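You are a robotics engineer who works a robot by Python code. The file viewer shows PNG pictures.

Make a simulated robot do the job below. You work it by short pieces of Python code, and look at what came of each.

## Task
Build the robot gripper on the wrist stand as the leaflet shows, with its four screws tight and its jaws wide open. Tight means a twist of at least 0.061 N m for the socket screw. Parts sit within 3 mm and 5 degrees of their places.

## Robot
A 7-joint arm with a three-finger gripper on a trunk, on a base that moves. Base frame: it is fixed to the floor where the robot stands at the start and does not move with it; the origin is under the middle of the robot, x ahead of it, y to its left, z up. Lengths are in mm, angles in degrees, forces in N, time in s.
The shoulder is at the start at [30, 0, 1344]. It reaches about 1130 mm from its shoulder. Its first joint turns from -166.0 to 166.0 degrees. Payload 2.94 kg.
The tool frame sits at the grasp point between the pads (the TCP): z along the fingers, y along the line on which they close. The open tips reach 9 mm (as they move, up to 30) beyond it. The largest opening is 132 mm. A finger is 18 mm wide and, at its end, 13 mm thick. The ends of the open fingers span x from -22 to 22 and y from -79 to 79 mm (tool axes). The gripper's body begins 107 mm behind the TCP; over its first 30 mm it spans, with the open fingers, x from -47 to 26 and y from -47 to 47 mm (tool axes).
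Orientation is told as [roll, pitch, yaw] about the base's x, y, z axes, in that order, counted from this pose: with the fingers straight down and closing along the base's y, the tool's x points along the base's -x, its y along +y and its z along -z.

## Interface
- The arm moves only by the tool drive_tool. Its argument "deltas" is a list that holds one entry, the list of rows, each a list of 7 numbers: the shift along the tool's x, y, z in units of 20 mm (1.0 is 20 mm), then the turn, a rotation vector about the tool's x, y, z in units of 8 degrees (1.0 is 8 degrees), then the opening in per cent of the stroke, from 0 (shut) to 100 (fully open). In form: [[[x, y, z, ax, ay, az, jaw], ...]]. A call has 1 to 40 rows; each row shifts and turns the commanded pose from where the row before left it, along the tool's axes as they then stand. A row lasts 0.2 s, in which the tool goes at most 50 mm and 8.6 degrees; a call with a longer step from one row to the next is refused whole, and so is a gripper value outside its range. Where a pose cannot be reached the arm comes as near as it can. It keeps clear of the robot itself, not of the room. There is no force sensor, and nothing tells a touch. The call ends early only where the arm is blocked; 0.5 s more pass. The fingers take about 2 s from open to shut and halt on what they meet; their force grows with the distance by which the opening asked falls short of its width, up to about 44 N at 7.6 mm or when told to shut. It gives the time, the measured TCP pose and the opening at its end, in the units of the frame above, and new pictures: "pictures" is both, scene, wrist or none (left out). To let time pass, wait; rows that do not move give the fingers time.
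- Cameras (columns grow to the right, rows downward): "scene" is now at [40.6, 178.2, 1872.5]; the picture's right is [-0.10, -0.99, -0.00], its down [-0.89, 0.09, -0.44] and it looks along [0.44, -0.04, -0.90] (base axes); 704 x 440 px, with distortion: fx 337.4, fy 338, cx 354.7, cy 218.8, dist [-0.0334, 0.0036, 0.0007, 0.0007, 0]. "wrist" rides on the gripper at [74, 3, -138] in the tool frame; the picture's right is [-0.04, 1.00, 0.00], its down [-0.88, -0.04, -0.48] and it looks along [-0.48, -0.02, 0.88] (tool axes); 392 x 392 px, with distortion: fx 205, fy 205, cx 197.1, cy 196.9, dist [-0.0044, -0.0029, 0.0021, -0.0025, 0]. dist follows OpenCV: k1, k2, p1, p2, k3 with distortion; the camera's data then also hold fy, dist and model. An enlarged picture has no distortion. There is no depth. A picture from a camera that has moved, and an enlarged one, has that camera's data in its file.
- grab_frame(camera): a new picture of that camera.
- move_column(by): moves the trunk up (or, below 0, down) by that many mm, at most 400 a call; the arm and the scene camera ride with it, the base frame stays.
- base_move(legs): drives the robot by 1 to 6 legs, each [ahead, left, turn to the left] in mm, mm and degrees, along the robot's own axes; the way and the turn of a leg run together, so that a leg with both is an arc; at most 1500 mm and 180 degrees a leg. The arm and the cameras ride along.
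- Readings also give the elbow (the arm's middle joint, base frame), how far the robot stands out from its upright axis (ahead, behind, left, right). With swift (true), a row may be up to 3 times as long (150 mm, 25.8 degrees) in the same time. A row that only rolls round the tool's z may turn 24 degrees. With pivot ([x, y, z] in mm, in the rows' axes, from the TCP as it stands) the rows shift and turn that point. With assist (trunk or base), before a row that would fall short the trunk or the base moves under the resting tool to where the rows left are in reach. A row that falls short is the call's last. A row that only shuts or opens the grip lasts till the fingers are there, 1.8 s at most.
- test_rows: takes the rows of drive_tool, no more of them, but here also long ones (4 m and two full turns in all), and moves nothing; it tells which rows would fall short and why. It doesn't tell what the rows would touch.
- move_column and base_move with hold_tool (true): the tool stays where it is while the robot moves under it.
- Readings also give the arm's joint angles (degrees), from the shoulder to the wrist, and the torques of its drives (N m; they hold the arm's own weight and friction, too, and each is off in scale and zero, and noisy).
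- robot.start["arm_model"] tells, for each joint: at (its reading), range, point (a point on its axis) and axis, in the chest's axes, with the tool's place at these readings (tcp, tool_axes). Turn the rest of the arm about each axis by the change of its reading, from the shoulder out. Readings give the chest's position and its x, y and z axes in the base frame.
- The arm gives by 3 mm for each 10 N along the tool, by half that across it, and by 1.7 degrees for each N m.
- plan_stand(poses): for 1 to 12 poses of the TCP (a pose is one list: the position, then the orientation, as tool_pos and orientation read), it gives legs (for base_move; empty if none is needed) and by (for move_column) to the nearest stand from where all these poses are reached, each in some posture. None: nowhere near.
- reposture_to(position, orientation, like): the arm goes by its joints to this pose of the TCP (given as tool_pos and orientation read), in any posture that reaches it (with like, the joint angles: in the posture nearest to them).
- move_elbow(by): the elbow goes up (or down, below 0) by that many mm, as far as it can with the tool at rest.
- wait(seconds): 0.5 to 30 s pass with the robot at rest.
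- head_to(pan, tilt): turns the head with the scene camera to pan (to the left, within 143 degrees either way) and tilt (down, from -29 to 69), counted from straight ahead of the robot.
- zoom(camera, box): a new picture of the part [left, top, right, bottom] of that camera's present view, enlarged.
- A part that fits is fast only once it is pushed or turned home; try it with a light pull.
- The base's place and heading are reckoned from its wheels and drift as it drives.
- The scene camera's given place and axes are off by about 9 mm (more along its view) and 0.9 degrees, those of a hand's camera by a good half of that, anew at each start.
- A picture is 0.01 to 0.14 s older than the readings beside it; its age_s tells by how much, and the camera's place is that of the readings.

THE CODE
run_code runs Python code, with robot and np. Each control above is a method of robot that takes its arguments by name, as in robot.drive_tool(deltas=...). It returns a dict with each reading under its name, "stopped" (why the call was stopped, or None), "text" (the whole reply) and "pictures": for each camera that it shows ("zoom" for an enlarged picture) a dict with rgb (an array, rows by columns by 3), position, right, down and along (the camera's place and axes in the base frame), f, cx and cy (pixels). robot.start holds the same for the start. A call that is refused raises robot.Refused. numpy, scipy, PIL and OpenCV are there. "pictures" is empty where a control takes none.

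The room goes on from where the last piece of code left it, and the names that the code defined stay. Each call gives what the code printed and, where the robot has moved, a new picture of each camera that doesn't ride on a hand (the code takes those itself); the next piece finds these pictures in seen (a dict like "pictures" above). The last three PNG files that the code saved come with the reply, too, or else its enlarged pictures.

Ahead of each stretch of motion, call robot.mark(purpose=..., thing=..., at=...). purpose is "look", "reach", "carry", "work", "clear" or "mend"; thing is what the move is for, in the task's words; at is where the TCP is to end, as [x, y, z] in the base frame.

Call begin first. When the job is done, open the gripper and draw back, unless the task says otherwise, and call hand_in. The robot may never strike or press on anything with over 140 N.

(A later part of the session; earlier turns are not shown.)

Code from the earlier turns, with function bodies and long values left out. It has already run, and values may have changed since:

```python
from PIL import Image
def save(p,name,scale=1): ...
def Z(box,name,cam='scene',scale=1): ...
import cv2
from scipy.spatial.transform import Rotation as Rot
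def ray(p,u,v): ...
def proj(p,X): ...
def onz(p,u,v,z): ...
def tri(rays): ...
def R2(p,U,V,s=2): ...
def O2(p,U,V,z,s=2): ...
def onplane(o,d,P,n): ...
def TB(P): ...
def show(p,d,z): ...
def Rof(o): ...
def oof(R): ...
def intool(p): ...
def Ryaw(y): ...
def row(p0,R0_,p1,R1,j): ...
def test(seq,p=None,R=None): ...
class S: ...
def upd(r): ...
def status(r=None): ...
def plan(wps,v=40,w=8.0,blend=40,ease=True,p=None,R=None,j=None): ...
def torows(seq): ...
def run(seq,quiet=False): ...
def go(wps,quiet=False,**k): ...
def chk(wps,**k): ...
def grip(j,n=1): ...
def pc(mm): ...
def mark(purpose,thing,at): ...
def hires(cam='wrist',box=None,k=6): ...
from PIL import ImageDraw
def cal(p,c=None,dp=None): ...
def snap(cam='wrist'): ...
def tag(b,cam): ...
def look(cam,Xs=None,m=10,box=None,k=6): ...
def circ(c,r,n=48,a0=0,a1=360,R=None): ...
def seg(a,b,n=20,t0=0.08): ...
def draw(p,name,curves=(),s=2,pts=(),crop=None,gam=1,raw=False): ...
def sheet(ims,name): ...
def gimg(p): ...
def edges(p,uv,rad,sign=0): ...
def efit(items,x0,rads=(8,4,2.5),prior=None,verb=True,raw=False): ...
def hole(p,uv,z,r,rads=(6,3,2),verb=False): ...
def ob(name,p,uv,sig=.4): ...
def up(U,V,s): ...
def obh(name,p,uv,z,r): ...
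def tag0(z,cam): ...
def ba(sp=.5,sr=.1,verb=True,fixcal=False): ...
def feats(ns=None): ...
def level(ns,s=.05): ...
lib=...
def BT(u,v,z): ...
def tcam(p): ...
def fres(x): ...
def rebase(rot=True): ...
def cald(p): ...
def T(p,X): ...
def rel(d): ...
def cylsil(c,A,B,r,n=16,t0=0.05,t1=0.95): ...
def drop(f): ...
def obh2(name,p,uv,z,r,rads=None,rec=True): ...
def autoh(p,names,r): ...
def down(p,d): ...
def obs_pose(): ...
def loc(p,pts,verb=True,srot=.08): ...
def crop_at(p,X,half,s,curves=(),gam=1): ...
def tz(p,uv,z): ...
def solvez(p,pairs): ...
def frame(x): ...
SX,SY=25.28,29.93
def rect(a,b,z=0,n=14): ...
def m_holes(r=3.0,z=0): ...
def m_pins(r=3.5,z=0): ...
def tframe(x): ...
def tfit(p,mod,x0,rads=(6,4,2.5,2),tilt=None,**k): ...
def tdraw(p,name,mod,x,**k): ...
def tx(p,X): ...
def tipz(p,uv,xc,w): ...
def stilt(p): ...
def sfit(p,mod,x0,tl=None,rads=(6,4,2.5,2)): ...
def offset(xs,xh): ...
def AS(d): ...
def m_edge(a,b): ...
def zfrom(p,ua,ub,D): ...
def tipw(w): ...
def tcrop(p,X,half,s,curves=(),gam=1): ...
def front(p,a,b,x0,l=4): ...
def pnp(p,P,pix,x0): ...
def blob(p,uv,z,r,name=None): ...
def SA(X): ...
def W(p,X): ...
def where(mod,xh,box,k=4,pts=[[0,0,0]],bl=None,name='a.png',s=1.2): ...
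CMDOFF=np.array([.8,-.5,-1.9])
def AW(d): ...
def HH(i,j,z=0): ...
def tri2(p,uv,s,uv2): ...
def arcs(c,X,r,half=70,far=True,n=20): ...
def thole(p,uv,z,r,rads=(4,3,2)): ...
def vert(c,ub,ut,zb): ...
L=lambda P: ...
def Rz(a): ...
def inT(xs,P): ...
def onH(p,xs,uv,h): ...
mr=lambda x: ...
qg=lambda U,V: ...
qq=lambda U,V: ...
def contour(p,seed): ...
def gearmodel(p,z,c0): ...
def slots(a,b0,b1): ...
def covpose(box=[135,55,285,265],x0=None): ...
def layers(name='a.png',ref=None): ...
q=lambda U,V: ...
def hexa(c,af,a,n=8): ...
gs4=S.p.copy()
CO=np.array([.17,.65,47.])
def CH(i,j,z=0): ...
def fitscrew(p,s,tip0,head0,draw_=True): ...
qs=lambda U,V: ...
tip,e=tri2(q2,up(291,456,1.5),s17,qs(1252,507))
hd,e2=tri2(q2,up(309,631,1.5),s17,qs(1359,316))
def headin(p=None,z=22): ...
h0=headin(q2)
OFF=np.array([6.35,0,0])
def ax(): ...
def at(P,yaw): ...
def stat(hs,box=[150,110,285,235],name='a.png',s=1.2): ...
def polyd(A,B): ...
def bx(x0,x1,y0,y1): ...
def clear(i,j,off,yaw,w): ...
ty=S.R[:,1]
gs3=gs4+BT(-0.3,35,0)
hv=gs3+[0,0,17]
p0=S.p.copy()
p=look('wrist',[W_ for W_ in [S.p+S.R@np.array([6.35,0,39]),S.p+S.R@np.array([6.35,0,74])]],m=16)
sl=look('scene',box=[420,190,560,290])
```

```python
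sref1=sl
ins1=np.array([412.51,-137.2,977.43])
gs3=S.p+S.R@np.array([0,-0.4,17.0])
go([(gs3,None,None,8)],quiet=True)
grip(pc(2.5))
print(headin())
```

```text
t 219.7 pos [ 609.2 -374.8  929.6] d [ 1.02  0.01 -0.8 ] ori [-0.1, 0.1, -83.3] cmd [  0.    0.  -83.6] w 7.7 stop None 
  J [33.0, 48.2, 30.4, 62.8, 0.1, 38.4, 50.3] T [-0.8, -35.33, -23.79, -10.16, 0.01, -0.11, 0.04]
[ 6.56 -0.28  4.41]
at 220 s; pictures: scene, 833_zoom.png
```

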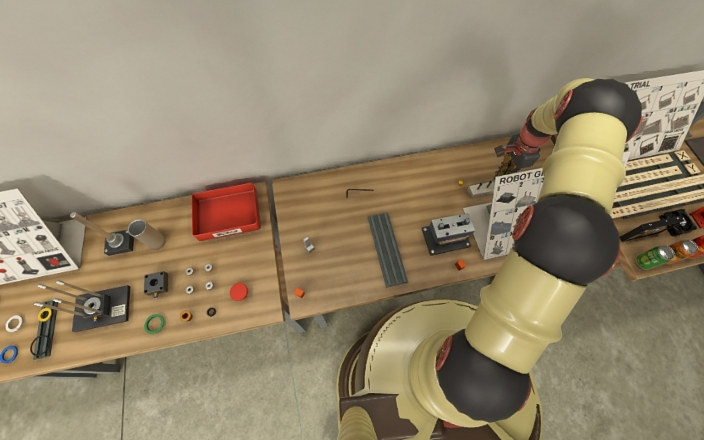

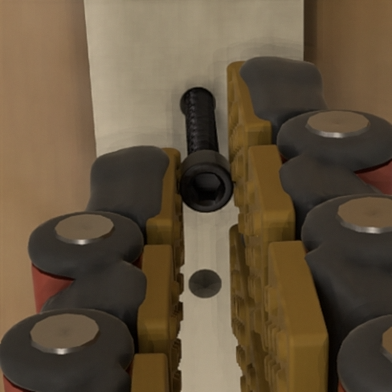

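```python
ins2_=ins1+AS([2*SX,0,0])
mark('carry','screw',ins2_)
p0=S.p.copy()
hv=ins2_+[0,0,57]
go([(p0+[0,0,32],None,None,14),(p0+[0,0,130],None,None,40),(BT(563,-190,1060),None,None),(hv+[0,0,24],-83.2,None),(hv,None,None,14)],v=45,blend=30)
p=look('wrist',box=[140,95,270,215]); s=look('scene',[CH(1,1,0),CH(1,1,70)],m=18)
print(headin(p))
x=fitscrew(p,s,S.p+S.R@np.array([6.4,0,79])+CMDOFF,S.p+S.R@np.array([6.4,0,22])+CMDOFF)
print(x, CMDOFF)
draw(p,'b.png',s=1.3)
```

```text
t 224.0 pos [ 463.9 -131.5 1033.2] d [ 1.2  -0.43 -1.23] ori [-0.1, 0.1, -83.3] cmd [  0.    0.  -83.2] w 7.7 stop None 
  J [17.0, 10.3, 43.6, 102.4, 0.2, 23.6, 66.2] T [-0.57, -21.19, -19.65, -7.59, 0.03, -0.11, 0.05]
[ 6.52 -0.21  4.43]
[ 462.53 -126.16  953.27  463.06 -126.14    2.45] [ 0.8 -0.5 -1.9]
at 224 s; pictures: scene, a.png, b.png
```

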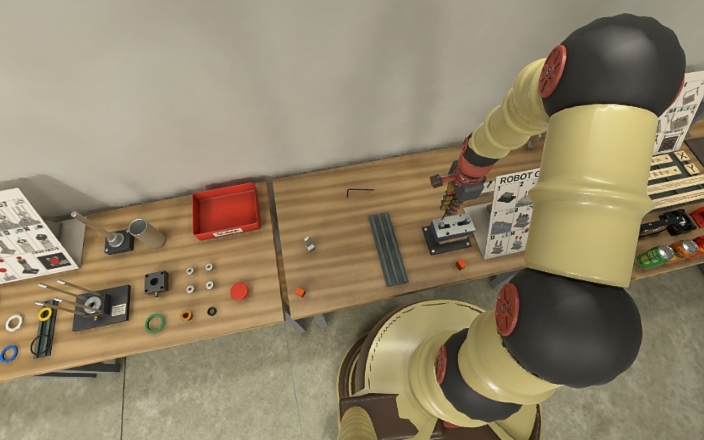

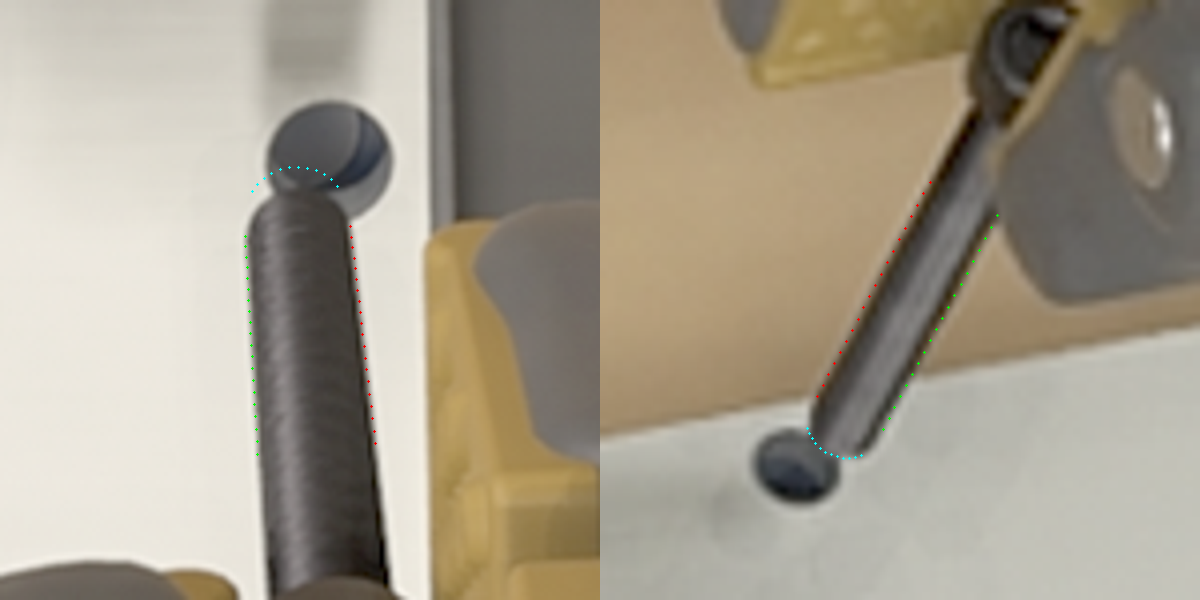

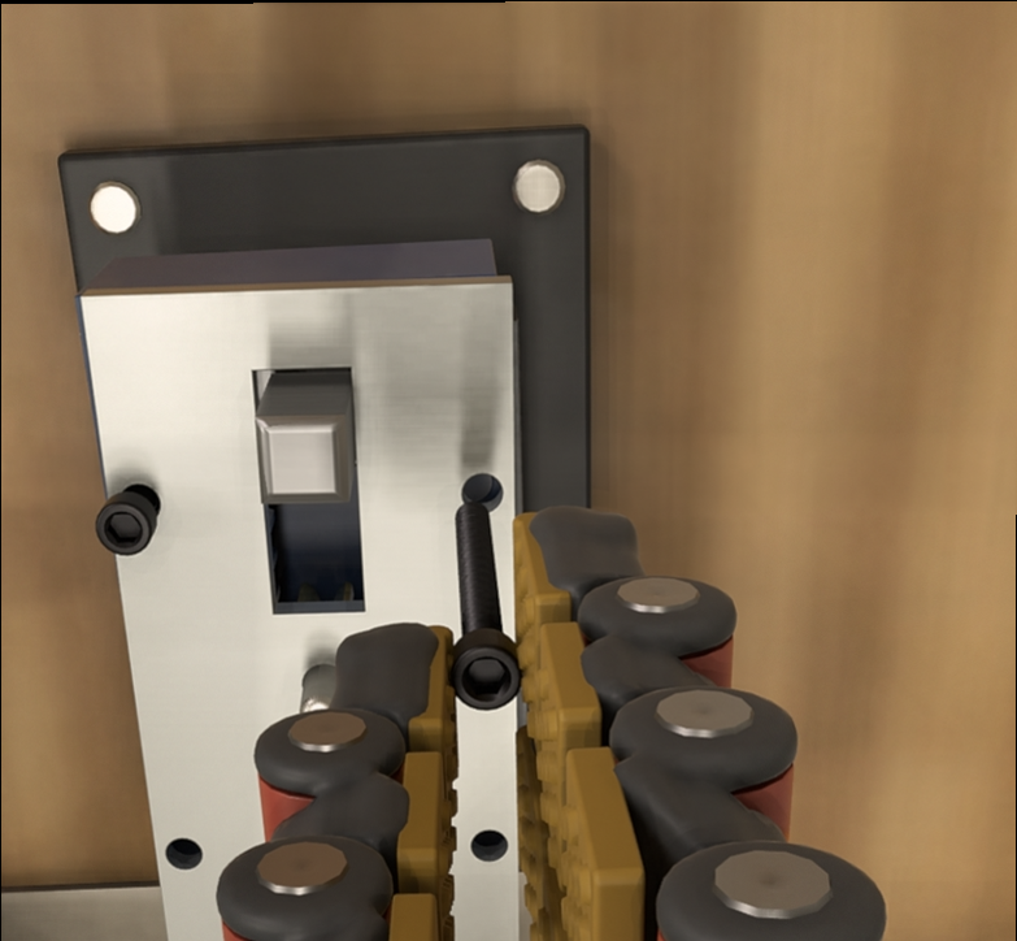

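```python
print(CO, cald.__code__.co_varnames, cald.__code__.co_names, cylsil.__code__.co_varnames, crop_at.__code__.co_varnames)
def pin(p,X,r,a0=0,a1=360,rads=(10,5,2.5),verb=True):
    """picture calibrated and shifted so that the horizontal circle (X,r) lies where it is seen"""
    c=dict(cald(p));X=np.array(X,float)
    x=efit([(c,lambda x:[circ([x[0],x[1],X[2]],x[2],48,a0,a1)])],[X[0],X[1],r],rads,prior=lambda x:np.array([(x[2]-r)*20]),verb=False,raw=True)
    d=np.array([X[0]-x[0],X[1]-x[1],0]);c['position']=c['position']+d
    if verb: print(p['cam'],'shift',d.round(2),'r',round(x[2],2))
    return c
def sil(c,a,b,r,t0=0.05,t1=0.6,n=20):
    a=np.array(a,float);b=np.array(b,float);e=(b-a)/np.linalg.norm(b-a);v=a-c['position'];nn=np.cross(e,v);nn/=np.linalg.norm(nn)
    L=a+np.linspace(t0,t1,n)[:,None]*(b-a);return [L+r*nn,L-r*nn]
def endarc(c,a,r,half=60):
    v=a-c['position'];az=np.degrees(np.arctan2(v[1],v[0]));return circ(a,r,14,az-half,az+half)
def scr(cs,tip0,head0,ts=None,name='a.png'):
    ts=ts or [0.6]*len(cs)
    def mod(c,t): return lambda x:sil(c,x[:3],[x[3],x[4],x[2]+57],2.45,0.05,t)+[endarc(c,x[:3],2.3)]
    x=efit([(c,mod(c,t)) for c,t in zip(cs,ts)],[*tip0,head0[0],head0[1]],(8,4,2),verb=True,raw=True,prior=lambda x:(x[3:5]-x[:2])*0.5)
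    ims=[]
    for c,t in zip(cs,ts):
        uv=proj(c,x[:3]+[0,0,10]).ravel();h=22*c['f']/np.linalg.norm(x[:3]-c['position'])
        ims.append(draw(c,None,mod(c,t)(x),s=300/h,crop=[int(uv[0]-h),int(uv[1]-h),int(uv[0]+h),int(uv[1]+h)],raw=True))
    sheet(ims,name);return x
Hc=CH(1,1);print(Hc,SA(Hc))
cw=pin(p,Hc,2.95);cs=pin(s,Hc,2.95,rads=(5,3,2))
x=scr([cw,cs],x[:3]+[0.5,0,1],x[3:5])
print('tip-hole',SA(x[:3])-SA(Hc),'tip',SA(x[:3]),'head',SA([x[3],x[4],x[2]+57]))
```

```text
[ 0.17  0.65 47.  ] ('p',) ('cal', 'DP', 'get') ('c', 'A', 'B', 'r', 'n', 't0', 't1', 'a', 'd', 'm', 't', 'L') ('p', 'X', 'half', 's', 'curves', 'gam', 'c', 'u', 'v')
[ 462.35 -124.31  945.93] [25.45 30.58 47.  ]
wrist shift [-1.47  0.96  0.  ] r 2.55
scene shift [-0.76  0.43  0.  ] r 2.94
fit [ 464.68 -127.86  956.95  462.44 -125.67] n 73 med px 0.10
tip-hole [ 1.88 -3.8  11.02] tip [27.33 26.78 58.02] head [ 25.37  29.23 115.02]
at 224 s; pictures: a.png
```

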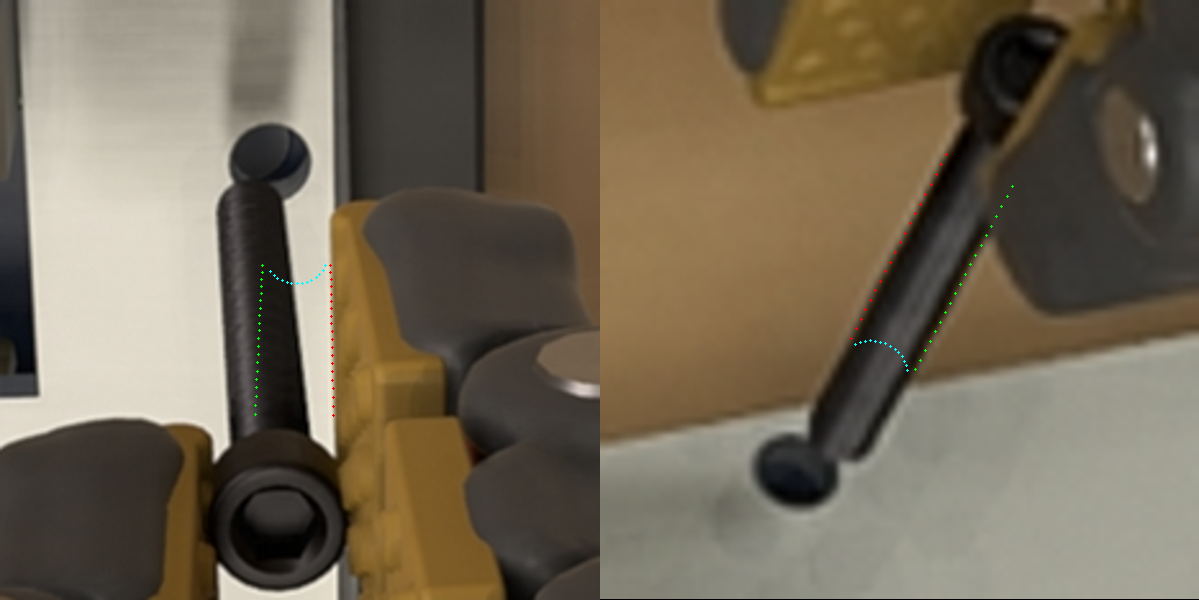

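```python
def flat(c,X,lo=0.72):
    """copy of a picture with all that is much darker than the cover made one tone"""
    c=dict(c);c.pop('_g',None);g=c['rgb'].astype(float).mean(2);uv=proj(c,circ(X,5,24)).round().astype(int)
    bg=np.percentile(g[uv[:,1].clip(0,g.shape[0]-1),uv[:,0].clip(0,g.shape[1]-1)],75)
    c['rgb']=np.repeat(np.clip(g,bg*lo,bg*1.0)[...,None],3,2).astype(np.uint8);return c
def pin(p,X,r=2.95,a0=0,a1=360,rads=(12,6,2.5),verb=True,lo=0.72):
    c=dict(cald(p));X=np.array(X,float);f=flat(c,X,lo)
    x=efit([(f,lambda x:[circ([x[0],x[1],X[2]],x[2],48,a0,a1)])],[X[0],X[1],r],rads,prior=lambda x:np.array([(x[2]-r)*20]),verb=False,raw=True)
    d=np.array([X[0]-x[0],X[1]-x[1],0]);c['position']=c['position']+d
    if verb: print(p['cam'],'shift',d.round(2),'r',round(x[2],2))
    return c
def endarc(c,a,r,half=60):
    v=c['position']-a;az=np.degrees(np.arctan2(v[1],v[0]));return circ(a,r,14,az-half,az+half)
def scr(cs,tip0,head0,ts=None,name='a.png',Hc=None,rads=(8,4,2)):
    ts=ts or [0.5]*len(cs)
    def mod(c,t): return lambda x:sil(c,x[:3],[x[3],x[4],x[2]+57],2.45,0.05,t)+[endarc(c,x[:3],2.3)]
    x=efit([(c,mod(c,t)) for c,t in zip(cs,ts)],[*tip0,head0[0],head0[1]],rads,verb=True,raw=True,prior=lambda x:(x[3:5]-x[:2])*0.5)
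    ims=[]
    for c,t in zip(cs,ts):
        uv=proj(c,x[:3]+[0,0,10]).ravel();h=22*c['f']/np.linalg.norm(x[:3]-c['position'])
        ims.append(draw(c,None,mod(c,t)(x)+([circ(Hc,2.95,24)] if Hc is not None else []),s=300/h,crop=[int(uv[0]-h),int(uv[1]-h),int(uv[0]+h),int(uv[1]+h)],raw=True))
    sheet(ims,name);return x
cw=pin(p,Hc);cs=pin(s,Hc,rads=(5,3,2))
x=scr([cw,cs],[461.3,-125.3,953.3],[461.8,-125.3],Hc=Hc)
print('tip-hole',SA(x[:3])-SA(Hc),'tip',SA(x[:3]),'head',SA([x[3],x[4],x[2]+57]))
```

```text
wrist shift [-1.81  1.36  0.  ] r 3.17
scene shift [-0.68  0.37  0.  ] r 3.14
fit [ 460.76 -124.93  955.29  461.31 -125.09] n 108 med px 0.06
tip-hole [-1.65 -0.42  9.36] tip [23.8  30.16 56.36] head [ 24.32  29.93 113.36]
at 224 s; pictures: a.png
```

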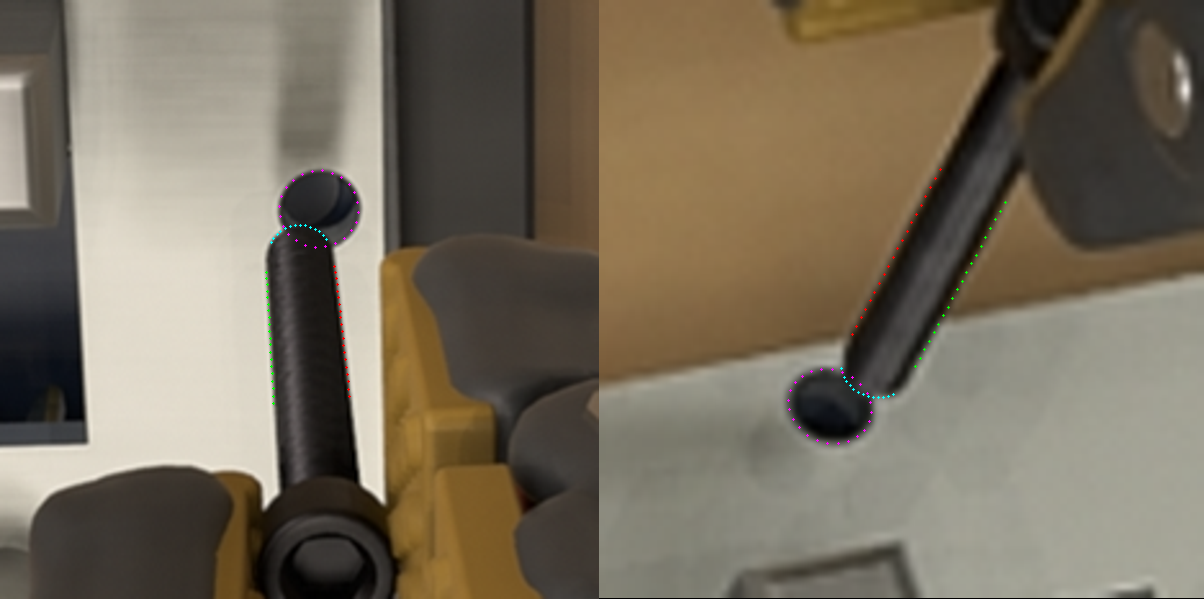

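```python
p0=S.p+AS([1.2,0.25,0])
go([(p0+[0,0,-4],None,None,3),(p0+[0,0,-20],None,None,4)],blend=1)
p=look('wrist',box=[165,120,235,215]);print(headin(p))
draw(p,'a.png',s=1.3)
```

```text
t 226.0 pos [ 464.7 -130.3 1012.6] d [ 0.84  0.38 -1.83] ori [-0.1, 0.1, -83.4] cmd [  0.    0.  -83.2] w 7.7 stop None 
  J [16.8, 12.5, 44.7, 101.1, 0.1, 21.6, 66.4] T [-0.88, -22.64, -19.98, -6.86, 0.02, -0.21, 0.05]
[ 6.49 -0.19  4.43]
at 226 s; pictures: scene, a.png
```

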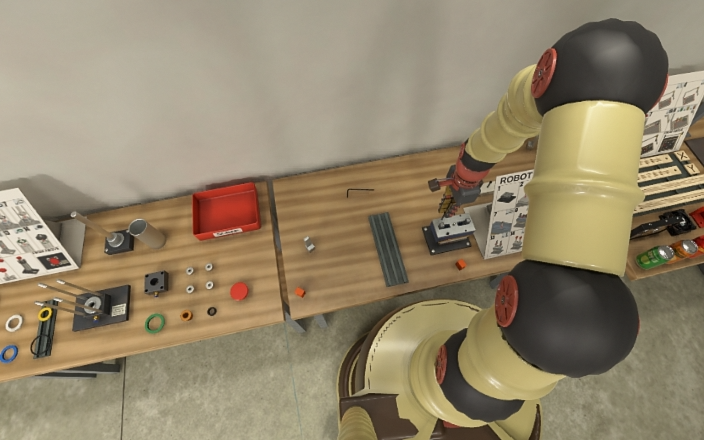

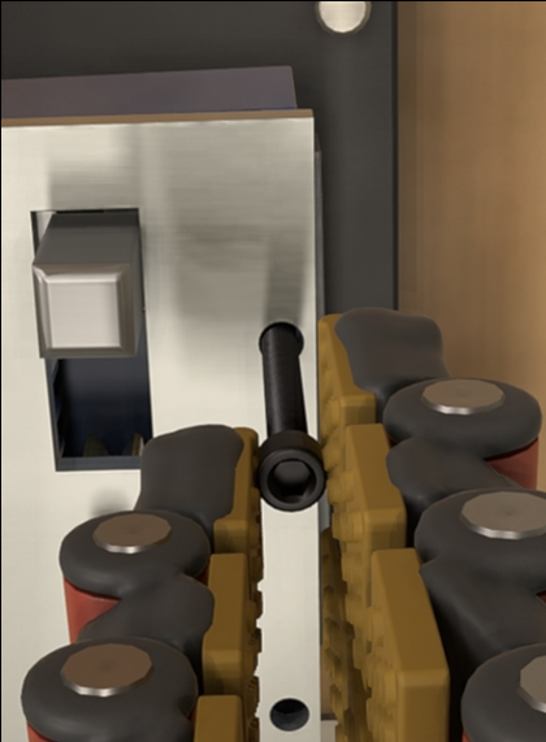

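```python
OFF=np.array([6.45,-0.15,0]);A0=ax();print(A0,SA(A0))
mark('carry','screw',at(np.r_[A0[:2],977.4],12))
seq=[]
N=13
for k in range(1,N+1):
    t=k/N;ts=t
    yw=-83.2+95.2*ts; zz=A0[2]-(A0[2]-984)*t
    seq.append((at(np.r_[A0[:2],zz],yw),Ryaw(yw),S.j))
for zz in [981.5,979.8,978.4,977.4]: seq.append((at(np.r_[A0[:2],zz],12),Ryaw(12),S.j))
run(seq)
pb0=look('wrist',box=[130,110,270,240]);print(headin(pb0))
draw(pb0,'a.png',s=1.2)
```

```text
[ 462.95 -124.29 1014.43] [ 26.04  30.53 115.5 ]
t 229.6 pos [ 470.2 -122.3  976.2] d [ 0.98  0.5  -1.2 ] ori [-0.5, -0.3, 12.0] cmd [ 0.  0. 12.] w 7.5 stop None 
  J [15.6, 16.4, 46.5, 98.9, -0.7, 17.5, -26.9] T [-1.56, -22.19, -18.87, -5.65, 0.07, 0.09, 0.16]
[6.19 0.01 3.91]
at 230 s; pictures: scene, a.png
```

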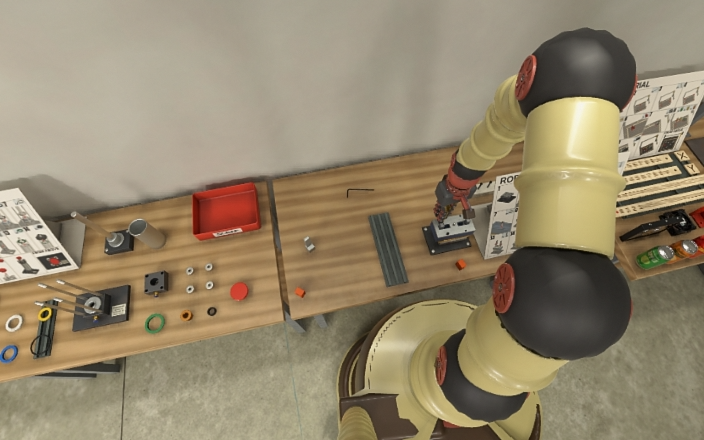

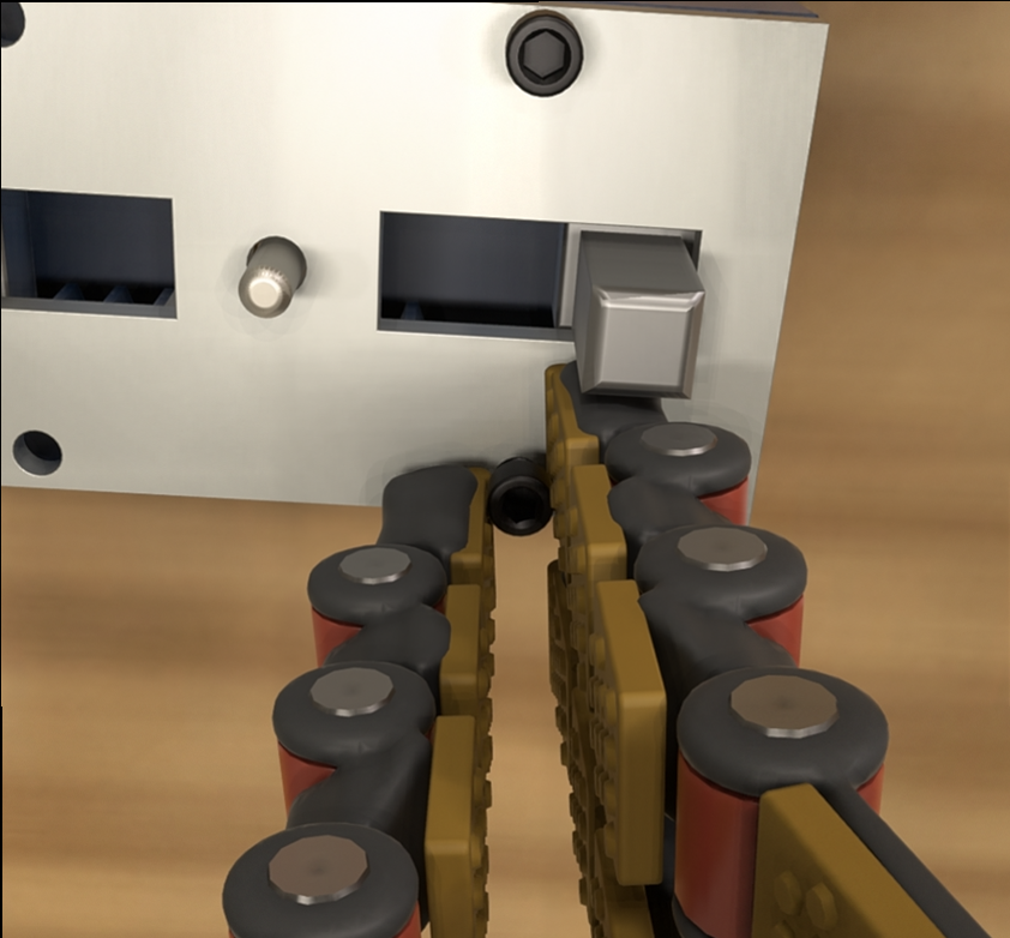

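```python
def yaw_(): return oof(S.R)[2]
def rowsP(items,quiet=False,**k):
    """items: ('r',deg clockwise) roll about the screw axis, ('s',[x,y,z]) shift in tool axes, ('j',mm) jaw; each one row, may carry a jaw as third entry"""
    rows=[];p,R,j=S.p.copy(),S.R.copy(),S.j;ends=[]
    for it in items:
        if it[0]=='j': j=pc(it[1]);rows.append([0,0,0,0,0,0,j])
        else:
            if len(it)>2: j=pc(it[2])
            if it[0]=='r':
                P=p+R@OFF;R=R@Rot.from_rotvec([0,0,it[1]],degrees=True).as_matrix();p=P-R@OFF;rows.append([0,0,0,0,0,it[1]/8,j])
            else:
                d=np.array(it[1],float);p=p+R@d;rows.append([*(d/20),0,0,0,j])
        ends.append((p.copy(),R.copy(),j))
    for i in range(0,len(rows),40):
        r=robot.drive_tool(deltas=[[[float(x) for x in w] for w in rows[i:i+40]]],pivot=[float(x) for x in OFF],**k)
        S.p,S.R,S.j=ends[min(i+40,len(rows))-1];upd(r);S.log.append((S.p.copy(),S.R.copy(),S.j,{k:v for k,v in r.items() if k!='pictures'}))
        if r['stopped']: print('STOPPED',r['text']);break
    if not quiet: status()
    return r
def roll(deg,step=20):
    n=int(np.ceil(abs(deg)/step));return [('r',deg/n)]*n
mark('work','screw',at(ax(),-85))
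rowsP(roll(97,17))
pb1=look('wrist',box=[130,110,270,240]);print(headin(pb1))
sb1=look('scene',[CH(1,1,0),CH(-1,1,0)],m=18)
draw(pb1,'a.png',s=1.2);draw(sb1,'b.png',s=1.5)
```

```text
t 231.3 pos [ 464.5 -132.2  977. ] d [ 0.84 -1.5  -0.4 ] ori [-0.2, -0.2, -85.4] cmd [  0.   0. -85.] w 7.5 stop None 
  J [16.8, 16.3, 46.6, 98.8, -0.8, 18.1, 69.3] T [-1.9, -22.37, -19.42, -6.39, 0.34, -0.27, 0.0]
[ 6.08 -0.13  3.83]
at 231 s; pictures: scene, a.png, b.png
```

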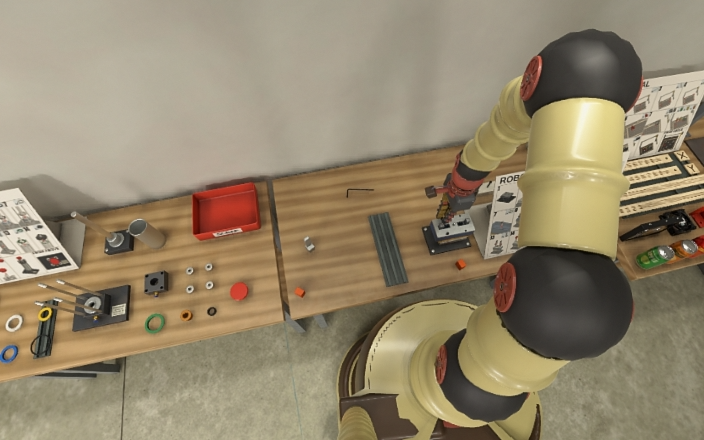

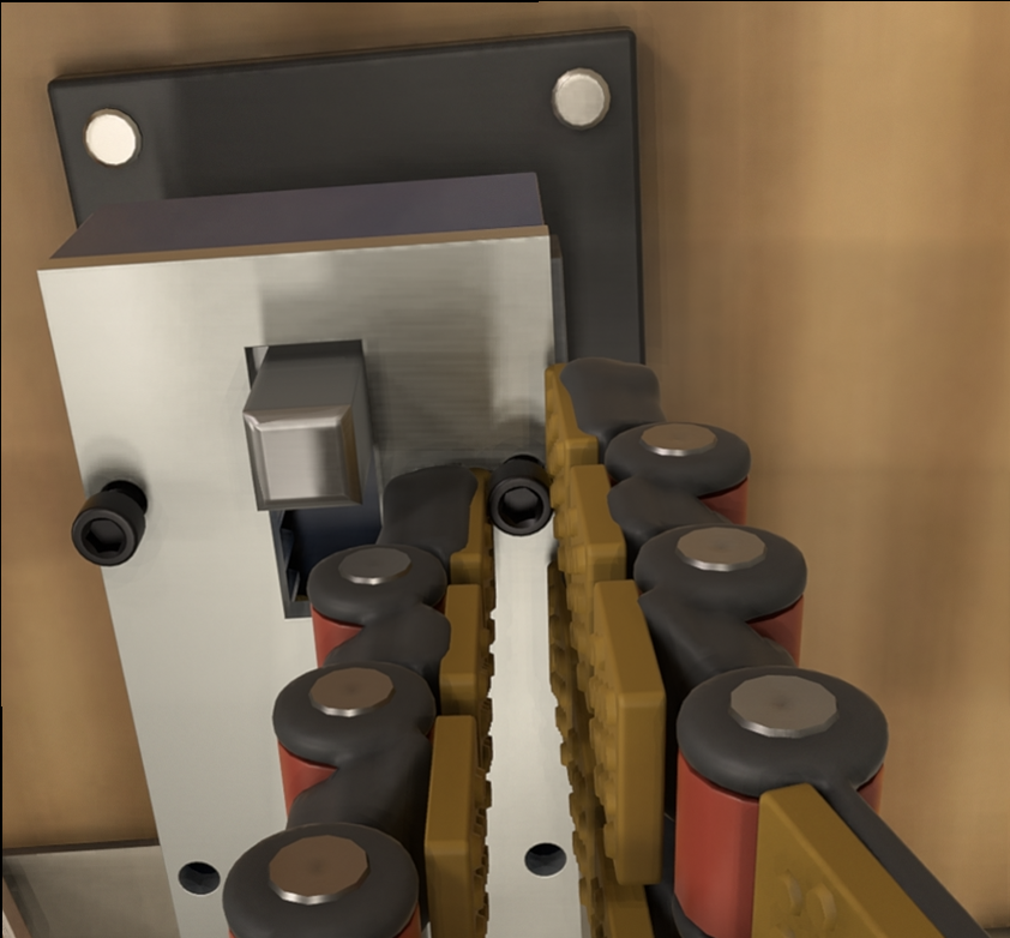

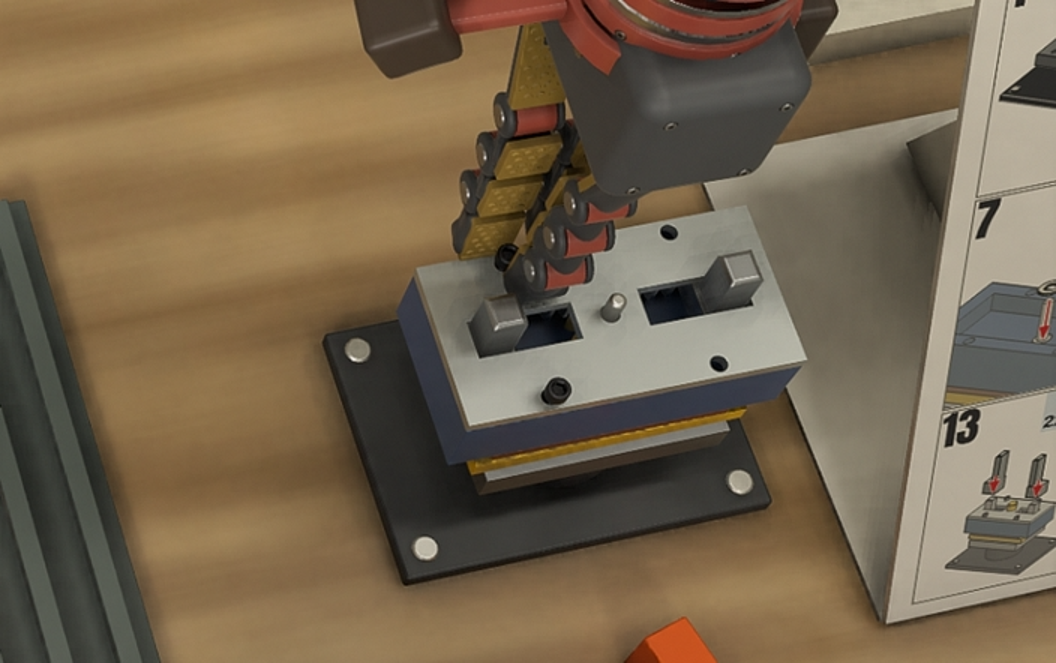

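```python
rub0=(S.p.copy(),S.R.copy())
rowsP([('s',[0,0,-1.0],12.3),('s',[0,0,0]),('s',[0,-1.5,0]),('s',[0,-1.3,0]),('s',[0,0,0])]+[('s',[-3.5,0,0])]*4)
pb2=look('wrist',box=[130,110,270,240])
def hc(p,X,half=45,s=4,gam=0.5):
    uv=proj(tcam(p),np.array([X],float)).ravel()
    return draw(p,None,s=s,crop=[int(uv[0]-half),int(uv[1]-half),int(uv[0]+half),int(uv[1]+half)],gam=gam)
sheet([hc(pb0,[6.3,0,22]),hc(pb1,[6.3,0,22]),hc(pb2,[20.3,2.5,23])],'b.png')
draw(pb2,'a.png',s=1.2)
```

```text
t 233.3 pos [ 462.8 -144.8  976.3] d [ 0.71  0.09 -2.1 ] ori [0.2, -0.2, -85.0] cmd [  0.   0. -85.] w 12.7 stop None 
  J [18.6, 16.3, 46.5, 98.7, -0.1, 18.0, 66.4] T [-0.7, -22.34, -19.39, -6.34, -0.01, -0.15, 0.05]
at 233 s; pictures: scene, b.png, a.png
```

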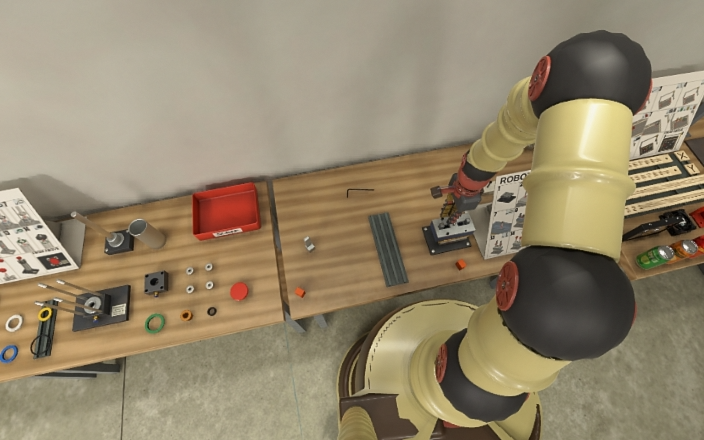

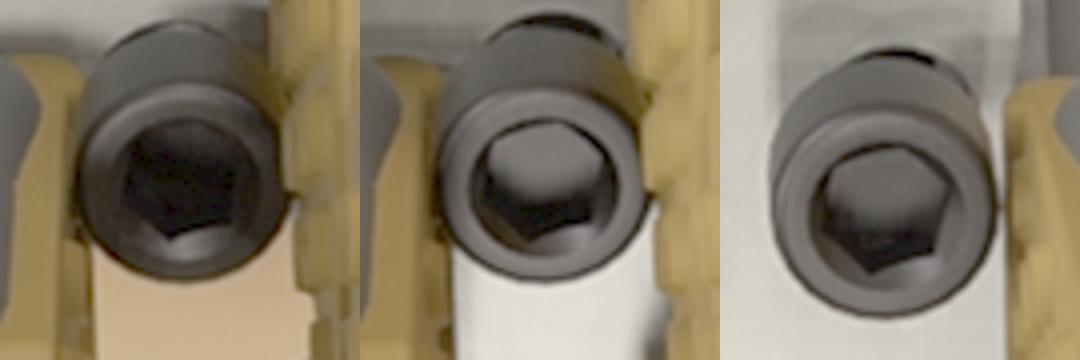

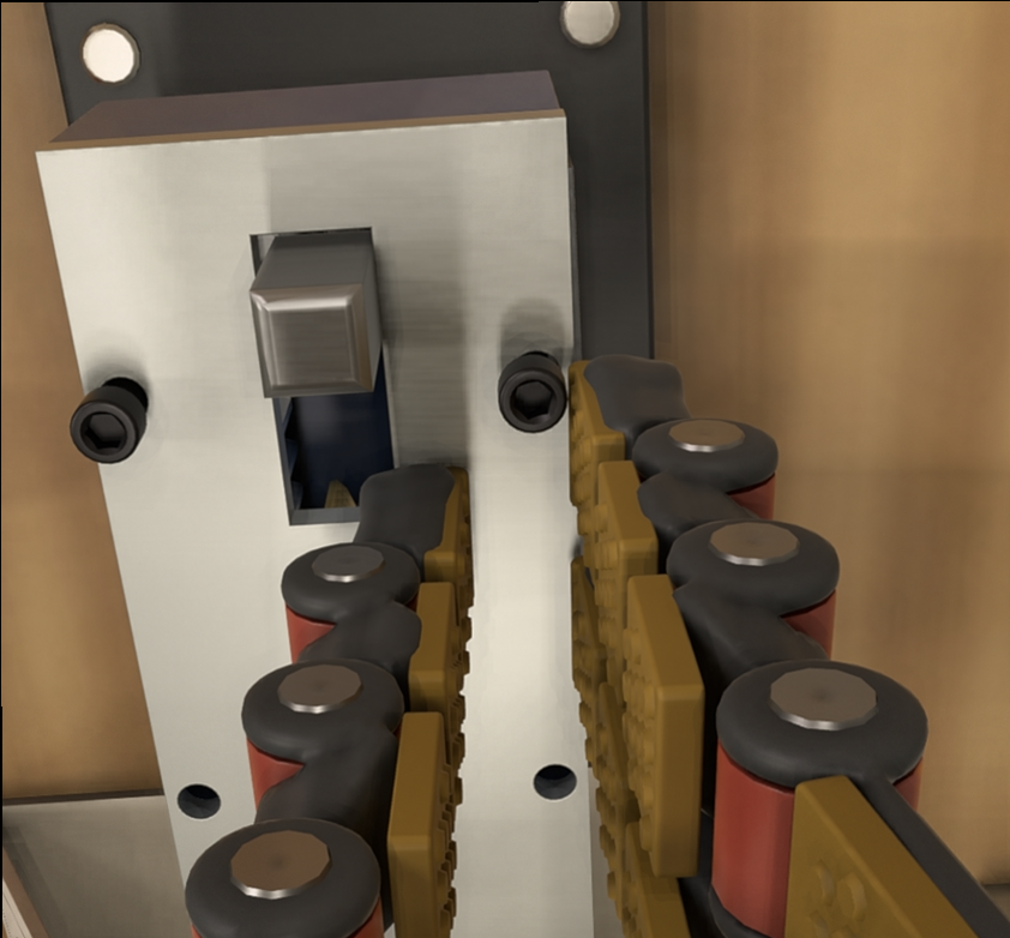

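```python
def rectify(c,X,half=5.5,n=330,R=np.eye(3)):
    """top view of the plane through X (axes R), x to the right, y up"""
    g=np.linspace(-half,half,n);xx,yy=np.meshgrid(g,-g);P=np.array(X,float)+np.stack([xx,yy,0*xx],-1).reshape(-1,3)@R.T
    uv=proj(c,P).reshape(n,n,2).astype(np.float32);return cv2.remap(c['rgb'],uv[...,0],uv[...,1],cv2.INTER_CUBIC)
Rv=np.array([[0,1,0],[1,0,0],[0,0,-1.]])
def headfit(p,x0,z):
    c=tcam(p);c=dict(c);c.pop('_g',None);c['rgb']=(255*(p['rgb']/255.)**0.5).astype(np.uint8)
    x=efit([(c,lambda x:[circ([x[0],x[1],z],2.72,40,100,260)]+[circ([x[0],x[1],z+0.45],x[2],40,115,245)])],[x0[0],x0[1],4.1],(5,3,1.5),verb=False,raw=True)
    return x,c
def sock(p,x0,z):
    x,c=headfit(p,x0,z);im=rectify(c,[x[0],x[1],z],R=Rv);im=np.clip((im.astype(float)-20)*2,0,255).astype(np.uint8)
    I=Image.fromarray(im);d=ImageDraw.Draw(I)
    for a in range(0,360,10):
        r0=128 if a%30 else 115
        d.line([165+r0*np.sin(np.radians(a)),165-r0*np.cos(np.radians(a)),165+138*np.sin(np.radians(a)),165-138*np.cos(np.radians(a))],fill='red')
    return x,I
ims=[]
for q,x0,z in [(pb0,[6.2,0],22),(pb1,[6.2,0],22),(pb2,[20,1.7],23)]:
    x,I=sock(q,x0,z);print(x);ims.append(I)
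sheet(ims,'a.png')
```

```text
[7.04 0.11 4.85]
[ 6.07 -0.04  4.  ]
[19.85  1.53  4.8 ]
at 233 s; pictures: a.png
```

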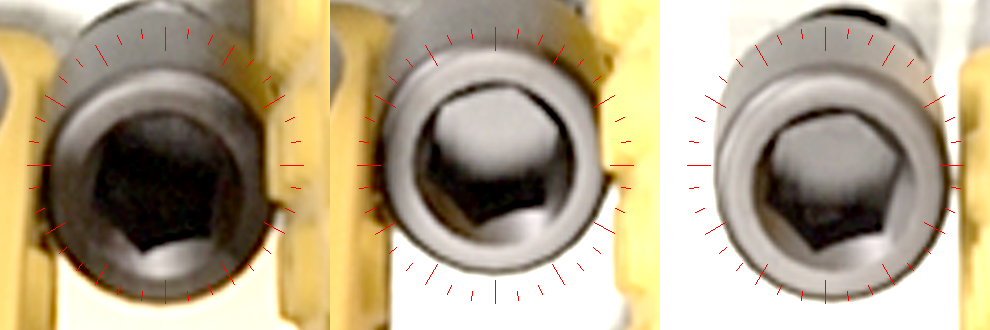

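```python
rowsP([('s',[4,0.6,0]),('s',[6,0,0]),('s',[4,-0.4,0]),('s',[0,-1.8,0]),('s',[0,0,0])]+[('s',[-3.5,0,0])]*4)
pb3=look('wrist',box=[130,110,270,240])
def headfit(p,x0,z):
    c=tcam(p);c=dict(c);c.pop('_g',None);c['rgb']=(255*(p['rgb']/255.)**0.5).astype(np.uint8)
    x=efit([(c,lambda x:[circ([x[0],x[1],z+0.45],4.05,40,105,255)])],[x0[0],x0[1]],(8,4,2),verb=False,raw=True)
    return x,c
ims=[]
for q,x0,z in [(pb1,[6.2,0],22),(pb2,[19.4,1.7],23),(pb3,[19.4,2.4],23)]:
    x,I=sock(q,x0,z);print(x);ims.append(I)
sheet(ims,'b.png');draw(pb3,'a.png',s=1.2)
```

```text
t 235.6 pos [ 462.5 -144.5  978. ] d [ 2.01  0.53 -0.4 ] ori [0.3, -0.2, -85.1] cmd [  0.   0. -85.] w 12.7 stop None 
  J [18.7, 16.1, 46.7, 99.0, 0.1, 17.6, 66.1] T [-0.56, -22.68, -17.97, -4.39, -0.21, 0.47, 0.01]
[ 6.14 -0.06]
[19.09  1.81]
[19.2   2.43]
at 236 s; pictures: scene, b.png, a.png
```

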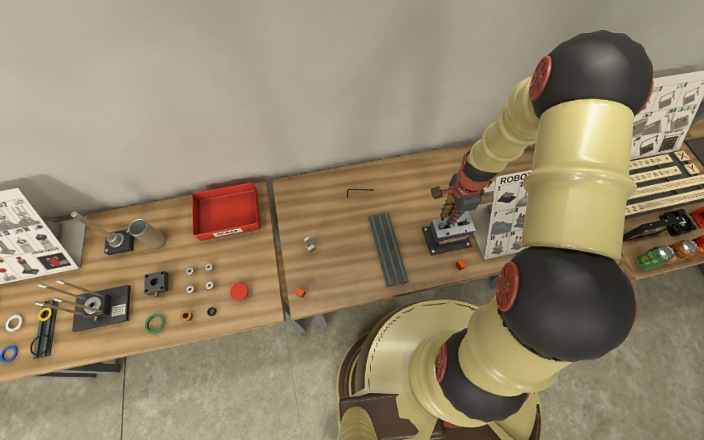

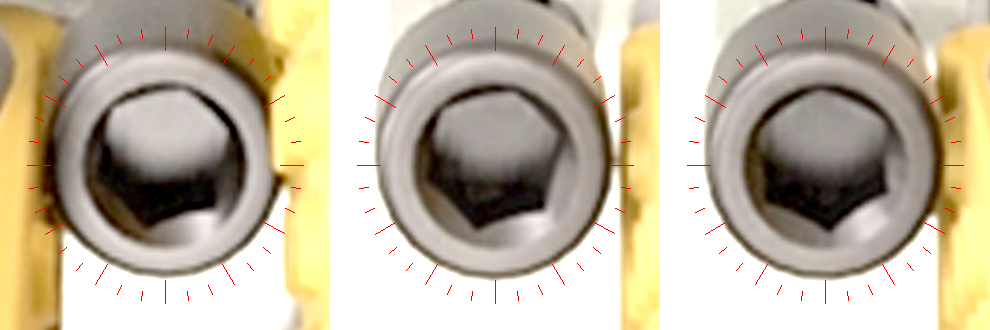

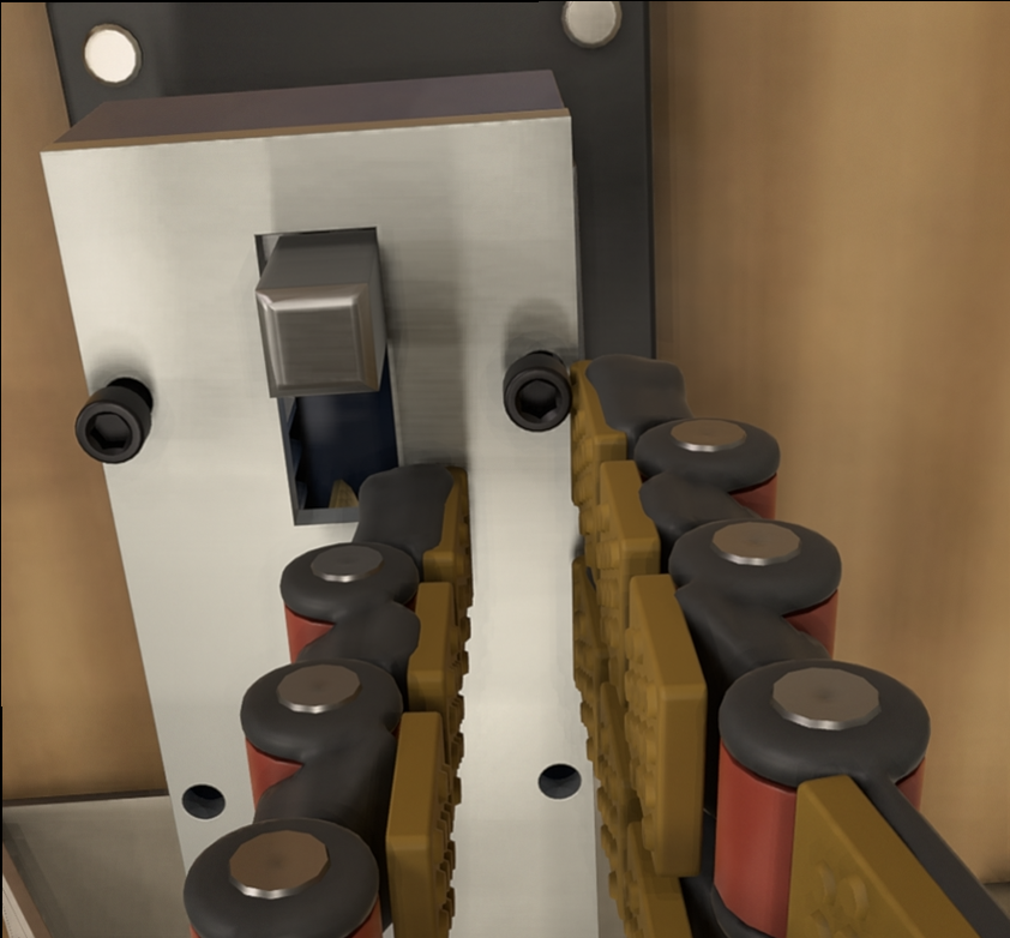

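```python
def cyc(L=14,b=2.2,dz=0):
    return [('s',[0,b*0.8,0]),('s',[L*.5,b*0.2,0]),('s',[L*.5,-b*.2,dz]),('s',[0,-b*.8,0]),('s',[-L*.15,0,0]),('s',[-L*.3,0,0]),('s',[-L*.3,0,0]),('s',[-L*.25,0,0])]
sb3=look('scene',[CH(1,1,0),CH(-1,1,0)],m=18)
rowsP(cyc()*3)
pb4=look('wrist',box=[130,110,270,240]);sb4=look('scene',[CH(1,1,0),CH(-1,1,0)],m=18)
ims=[]
for q,x0,z in [(pb3,[19.4,2.4],23),(pb4,[19.6,2.4],23)]:
    x,I=sock(q,x0,z);print(x);ims.append(I)
def sc_(s,X,half=9,k=330,gam=0.6):
    c=cald(s);uv=proj(c,np.array([X],float)).ravel();h=half*c['f']/np.linalg.norm(X-c['position'])
    return draw(c,None,s=k/2/h,crop=[int(uv[0]-h),int(uv[1]-h),int(uv[0]+h),int(uv[1]+h)],gam=gam,raw=True)
sheet(ims+[sc_(sb3,CH(1,1,5)),sc_(sb4,CH(1,1,5))],'b.png');draw(pb4,'a.png',s=1.2)
```

```text
t 240.8 pos [ 462.5 -144.1  978.4] d [2.01 0.93 0.  ] ori [0.3, -0.2, -85.1] cmd [  0.   0. -85.] w 12.7 stop None 
  J [18.7, 16.1, 46.6, 99.0, 0.1, 17.7, 66.2] T [0.15, -21.71, -18.15, -4.76, -0.28, 0.42, 0.05]
[19.2   2.43]
[18.96  2.42]
at 241 s; pictures: scene, b.png, a.png
```

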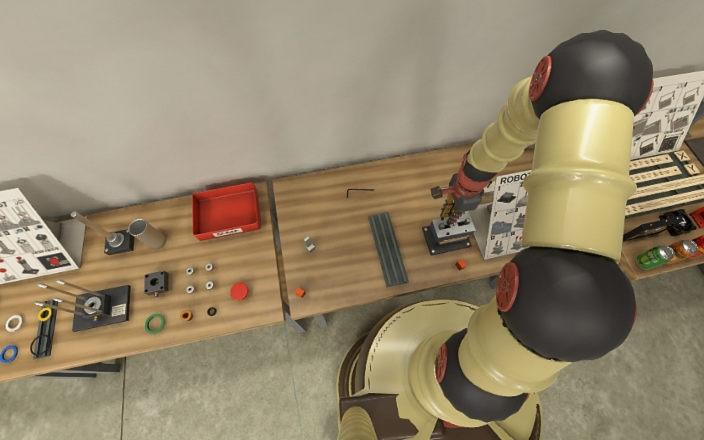

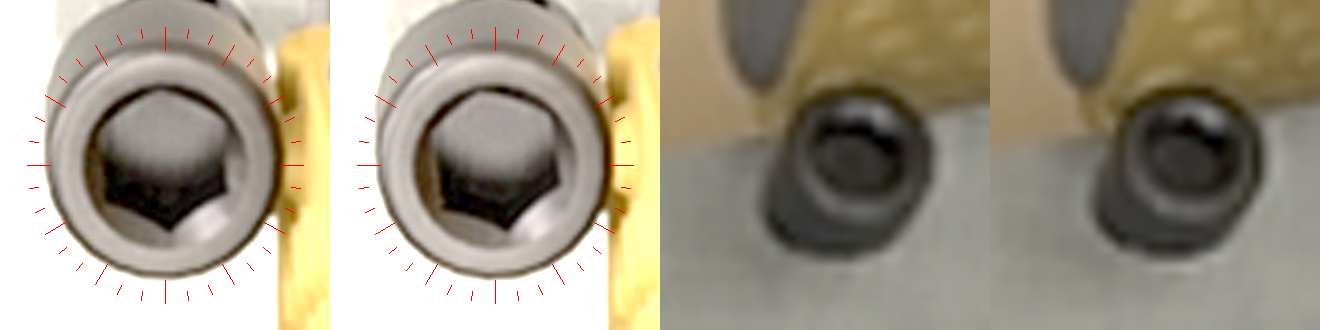

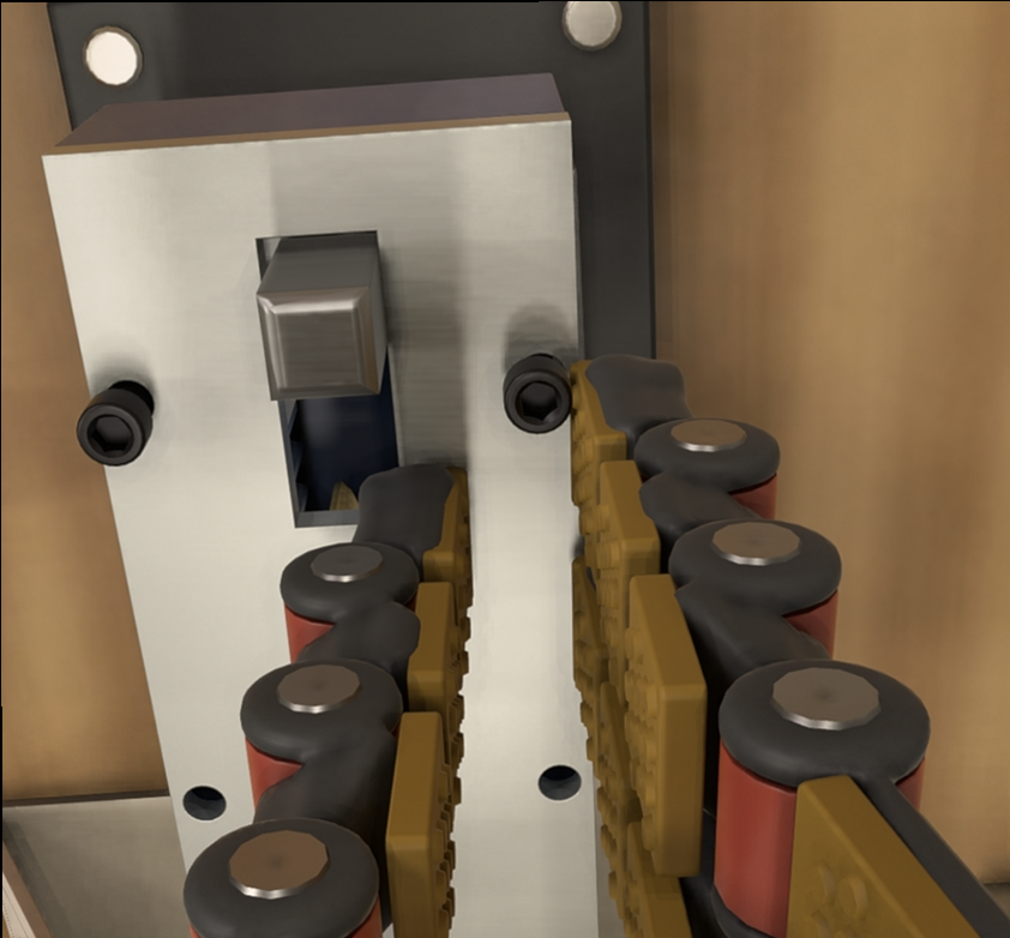

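```python
def dark(c,lo=40,hi=110):
    c=dict(c);c.pop('_g',None);g=c['rgb'].astype(float).mean(2);c['rgb']=np.repeat(np.clip(g,lo,hi)[...,None],3,2).astype(np.uint8);return c
def headsil(c,x,hh=5,r=4.1):
    top=np.array(x[:3],float);bot=top-[0,0,hh];v=c['position']-top;az=np.degrees(np.arctan2(v[1],v[0]))
    return [circ(top-[0,0,.4],r,20,az+100,az+260),circ(bot+[0,0,.2],r,20,az-80,az+80)]
cw=pin(pb4,CH(1,-1));cs=pin(sb4,CH(1,-1),rads=(5,3,2))
for (i,j) in [(1,1),(-1,1)]:
    X=CH(i,j,9)
    x=efit([(dark(c),(lambda c:lambda x:headsil(c,x,x[3],x[4]))(c)) for c in (cw,cs)],[*X,5,4.1],(10,5,2),raw=True,prior=lambda x:np.array([x[3]-5,(x[4]-4.1)*5]))
    print((i,j),SA(x[:3]),x[3:])
    ims_=[]
    for c in (cw,cs):
        uv=proj(c,x[:3]-[0,0,4]).ravel();h=9*c['f']/np.linalg.norm(x[:3]-c['position'])
        ims_.append(draw(c,None,headsil(c,x,x[3],x[4])+[circ(CH(i,j),3,30)],s=165/h,crop=[int(uv[0]-h),int(uv[1]-h),int(uv[0]+h),int(uv[1]+h)],raw=True,gam=.6))
    ims=ims_ if i==1 else ims+ims_
sheet(ims,'a.png')
```

```text
wrist shift [0.06 0.98 0.  ] r 3.14
scene shift [0.45 0.81 0.  ] r 2.96
fit [ 462.4  -124.02  954.46    5.37    4.08] n 80 med px 0.32
(1, 1) [25.53 30.86 55.53] [5.37 4.08]
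fit [ 412.13 -130.05  955.34    5.66    3.97] n 72 med px 0.22
(-1, 1) [-25.1   30.98  56.41] [5.66 3.97]
at 241 s; pictures: a.png
```

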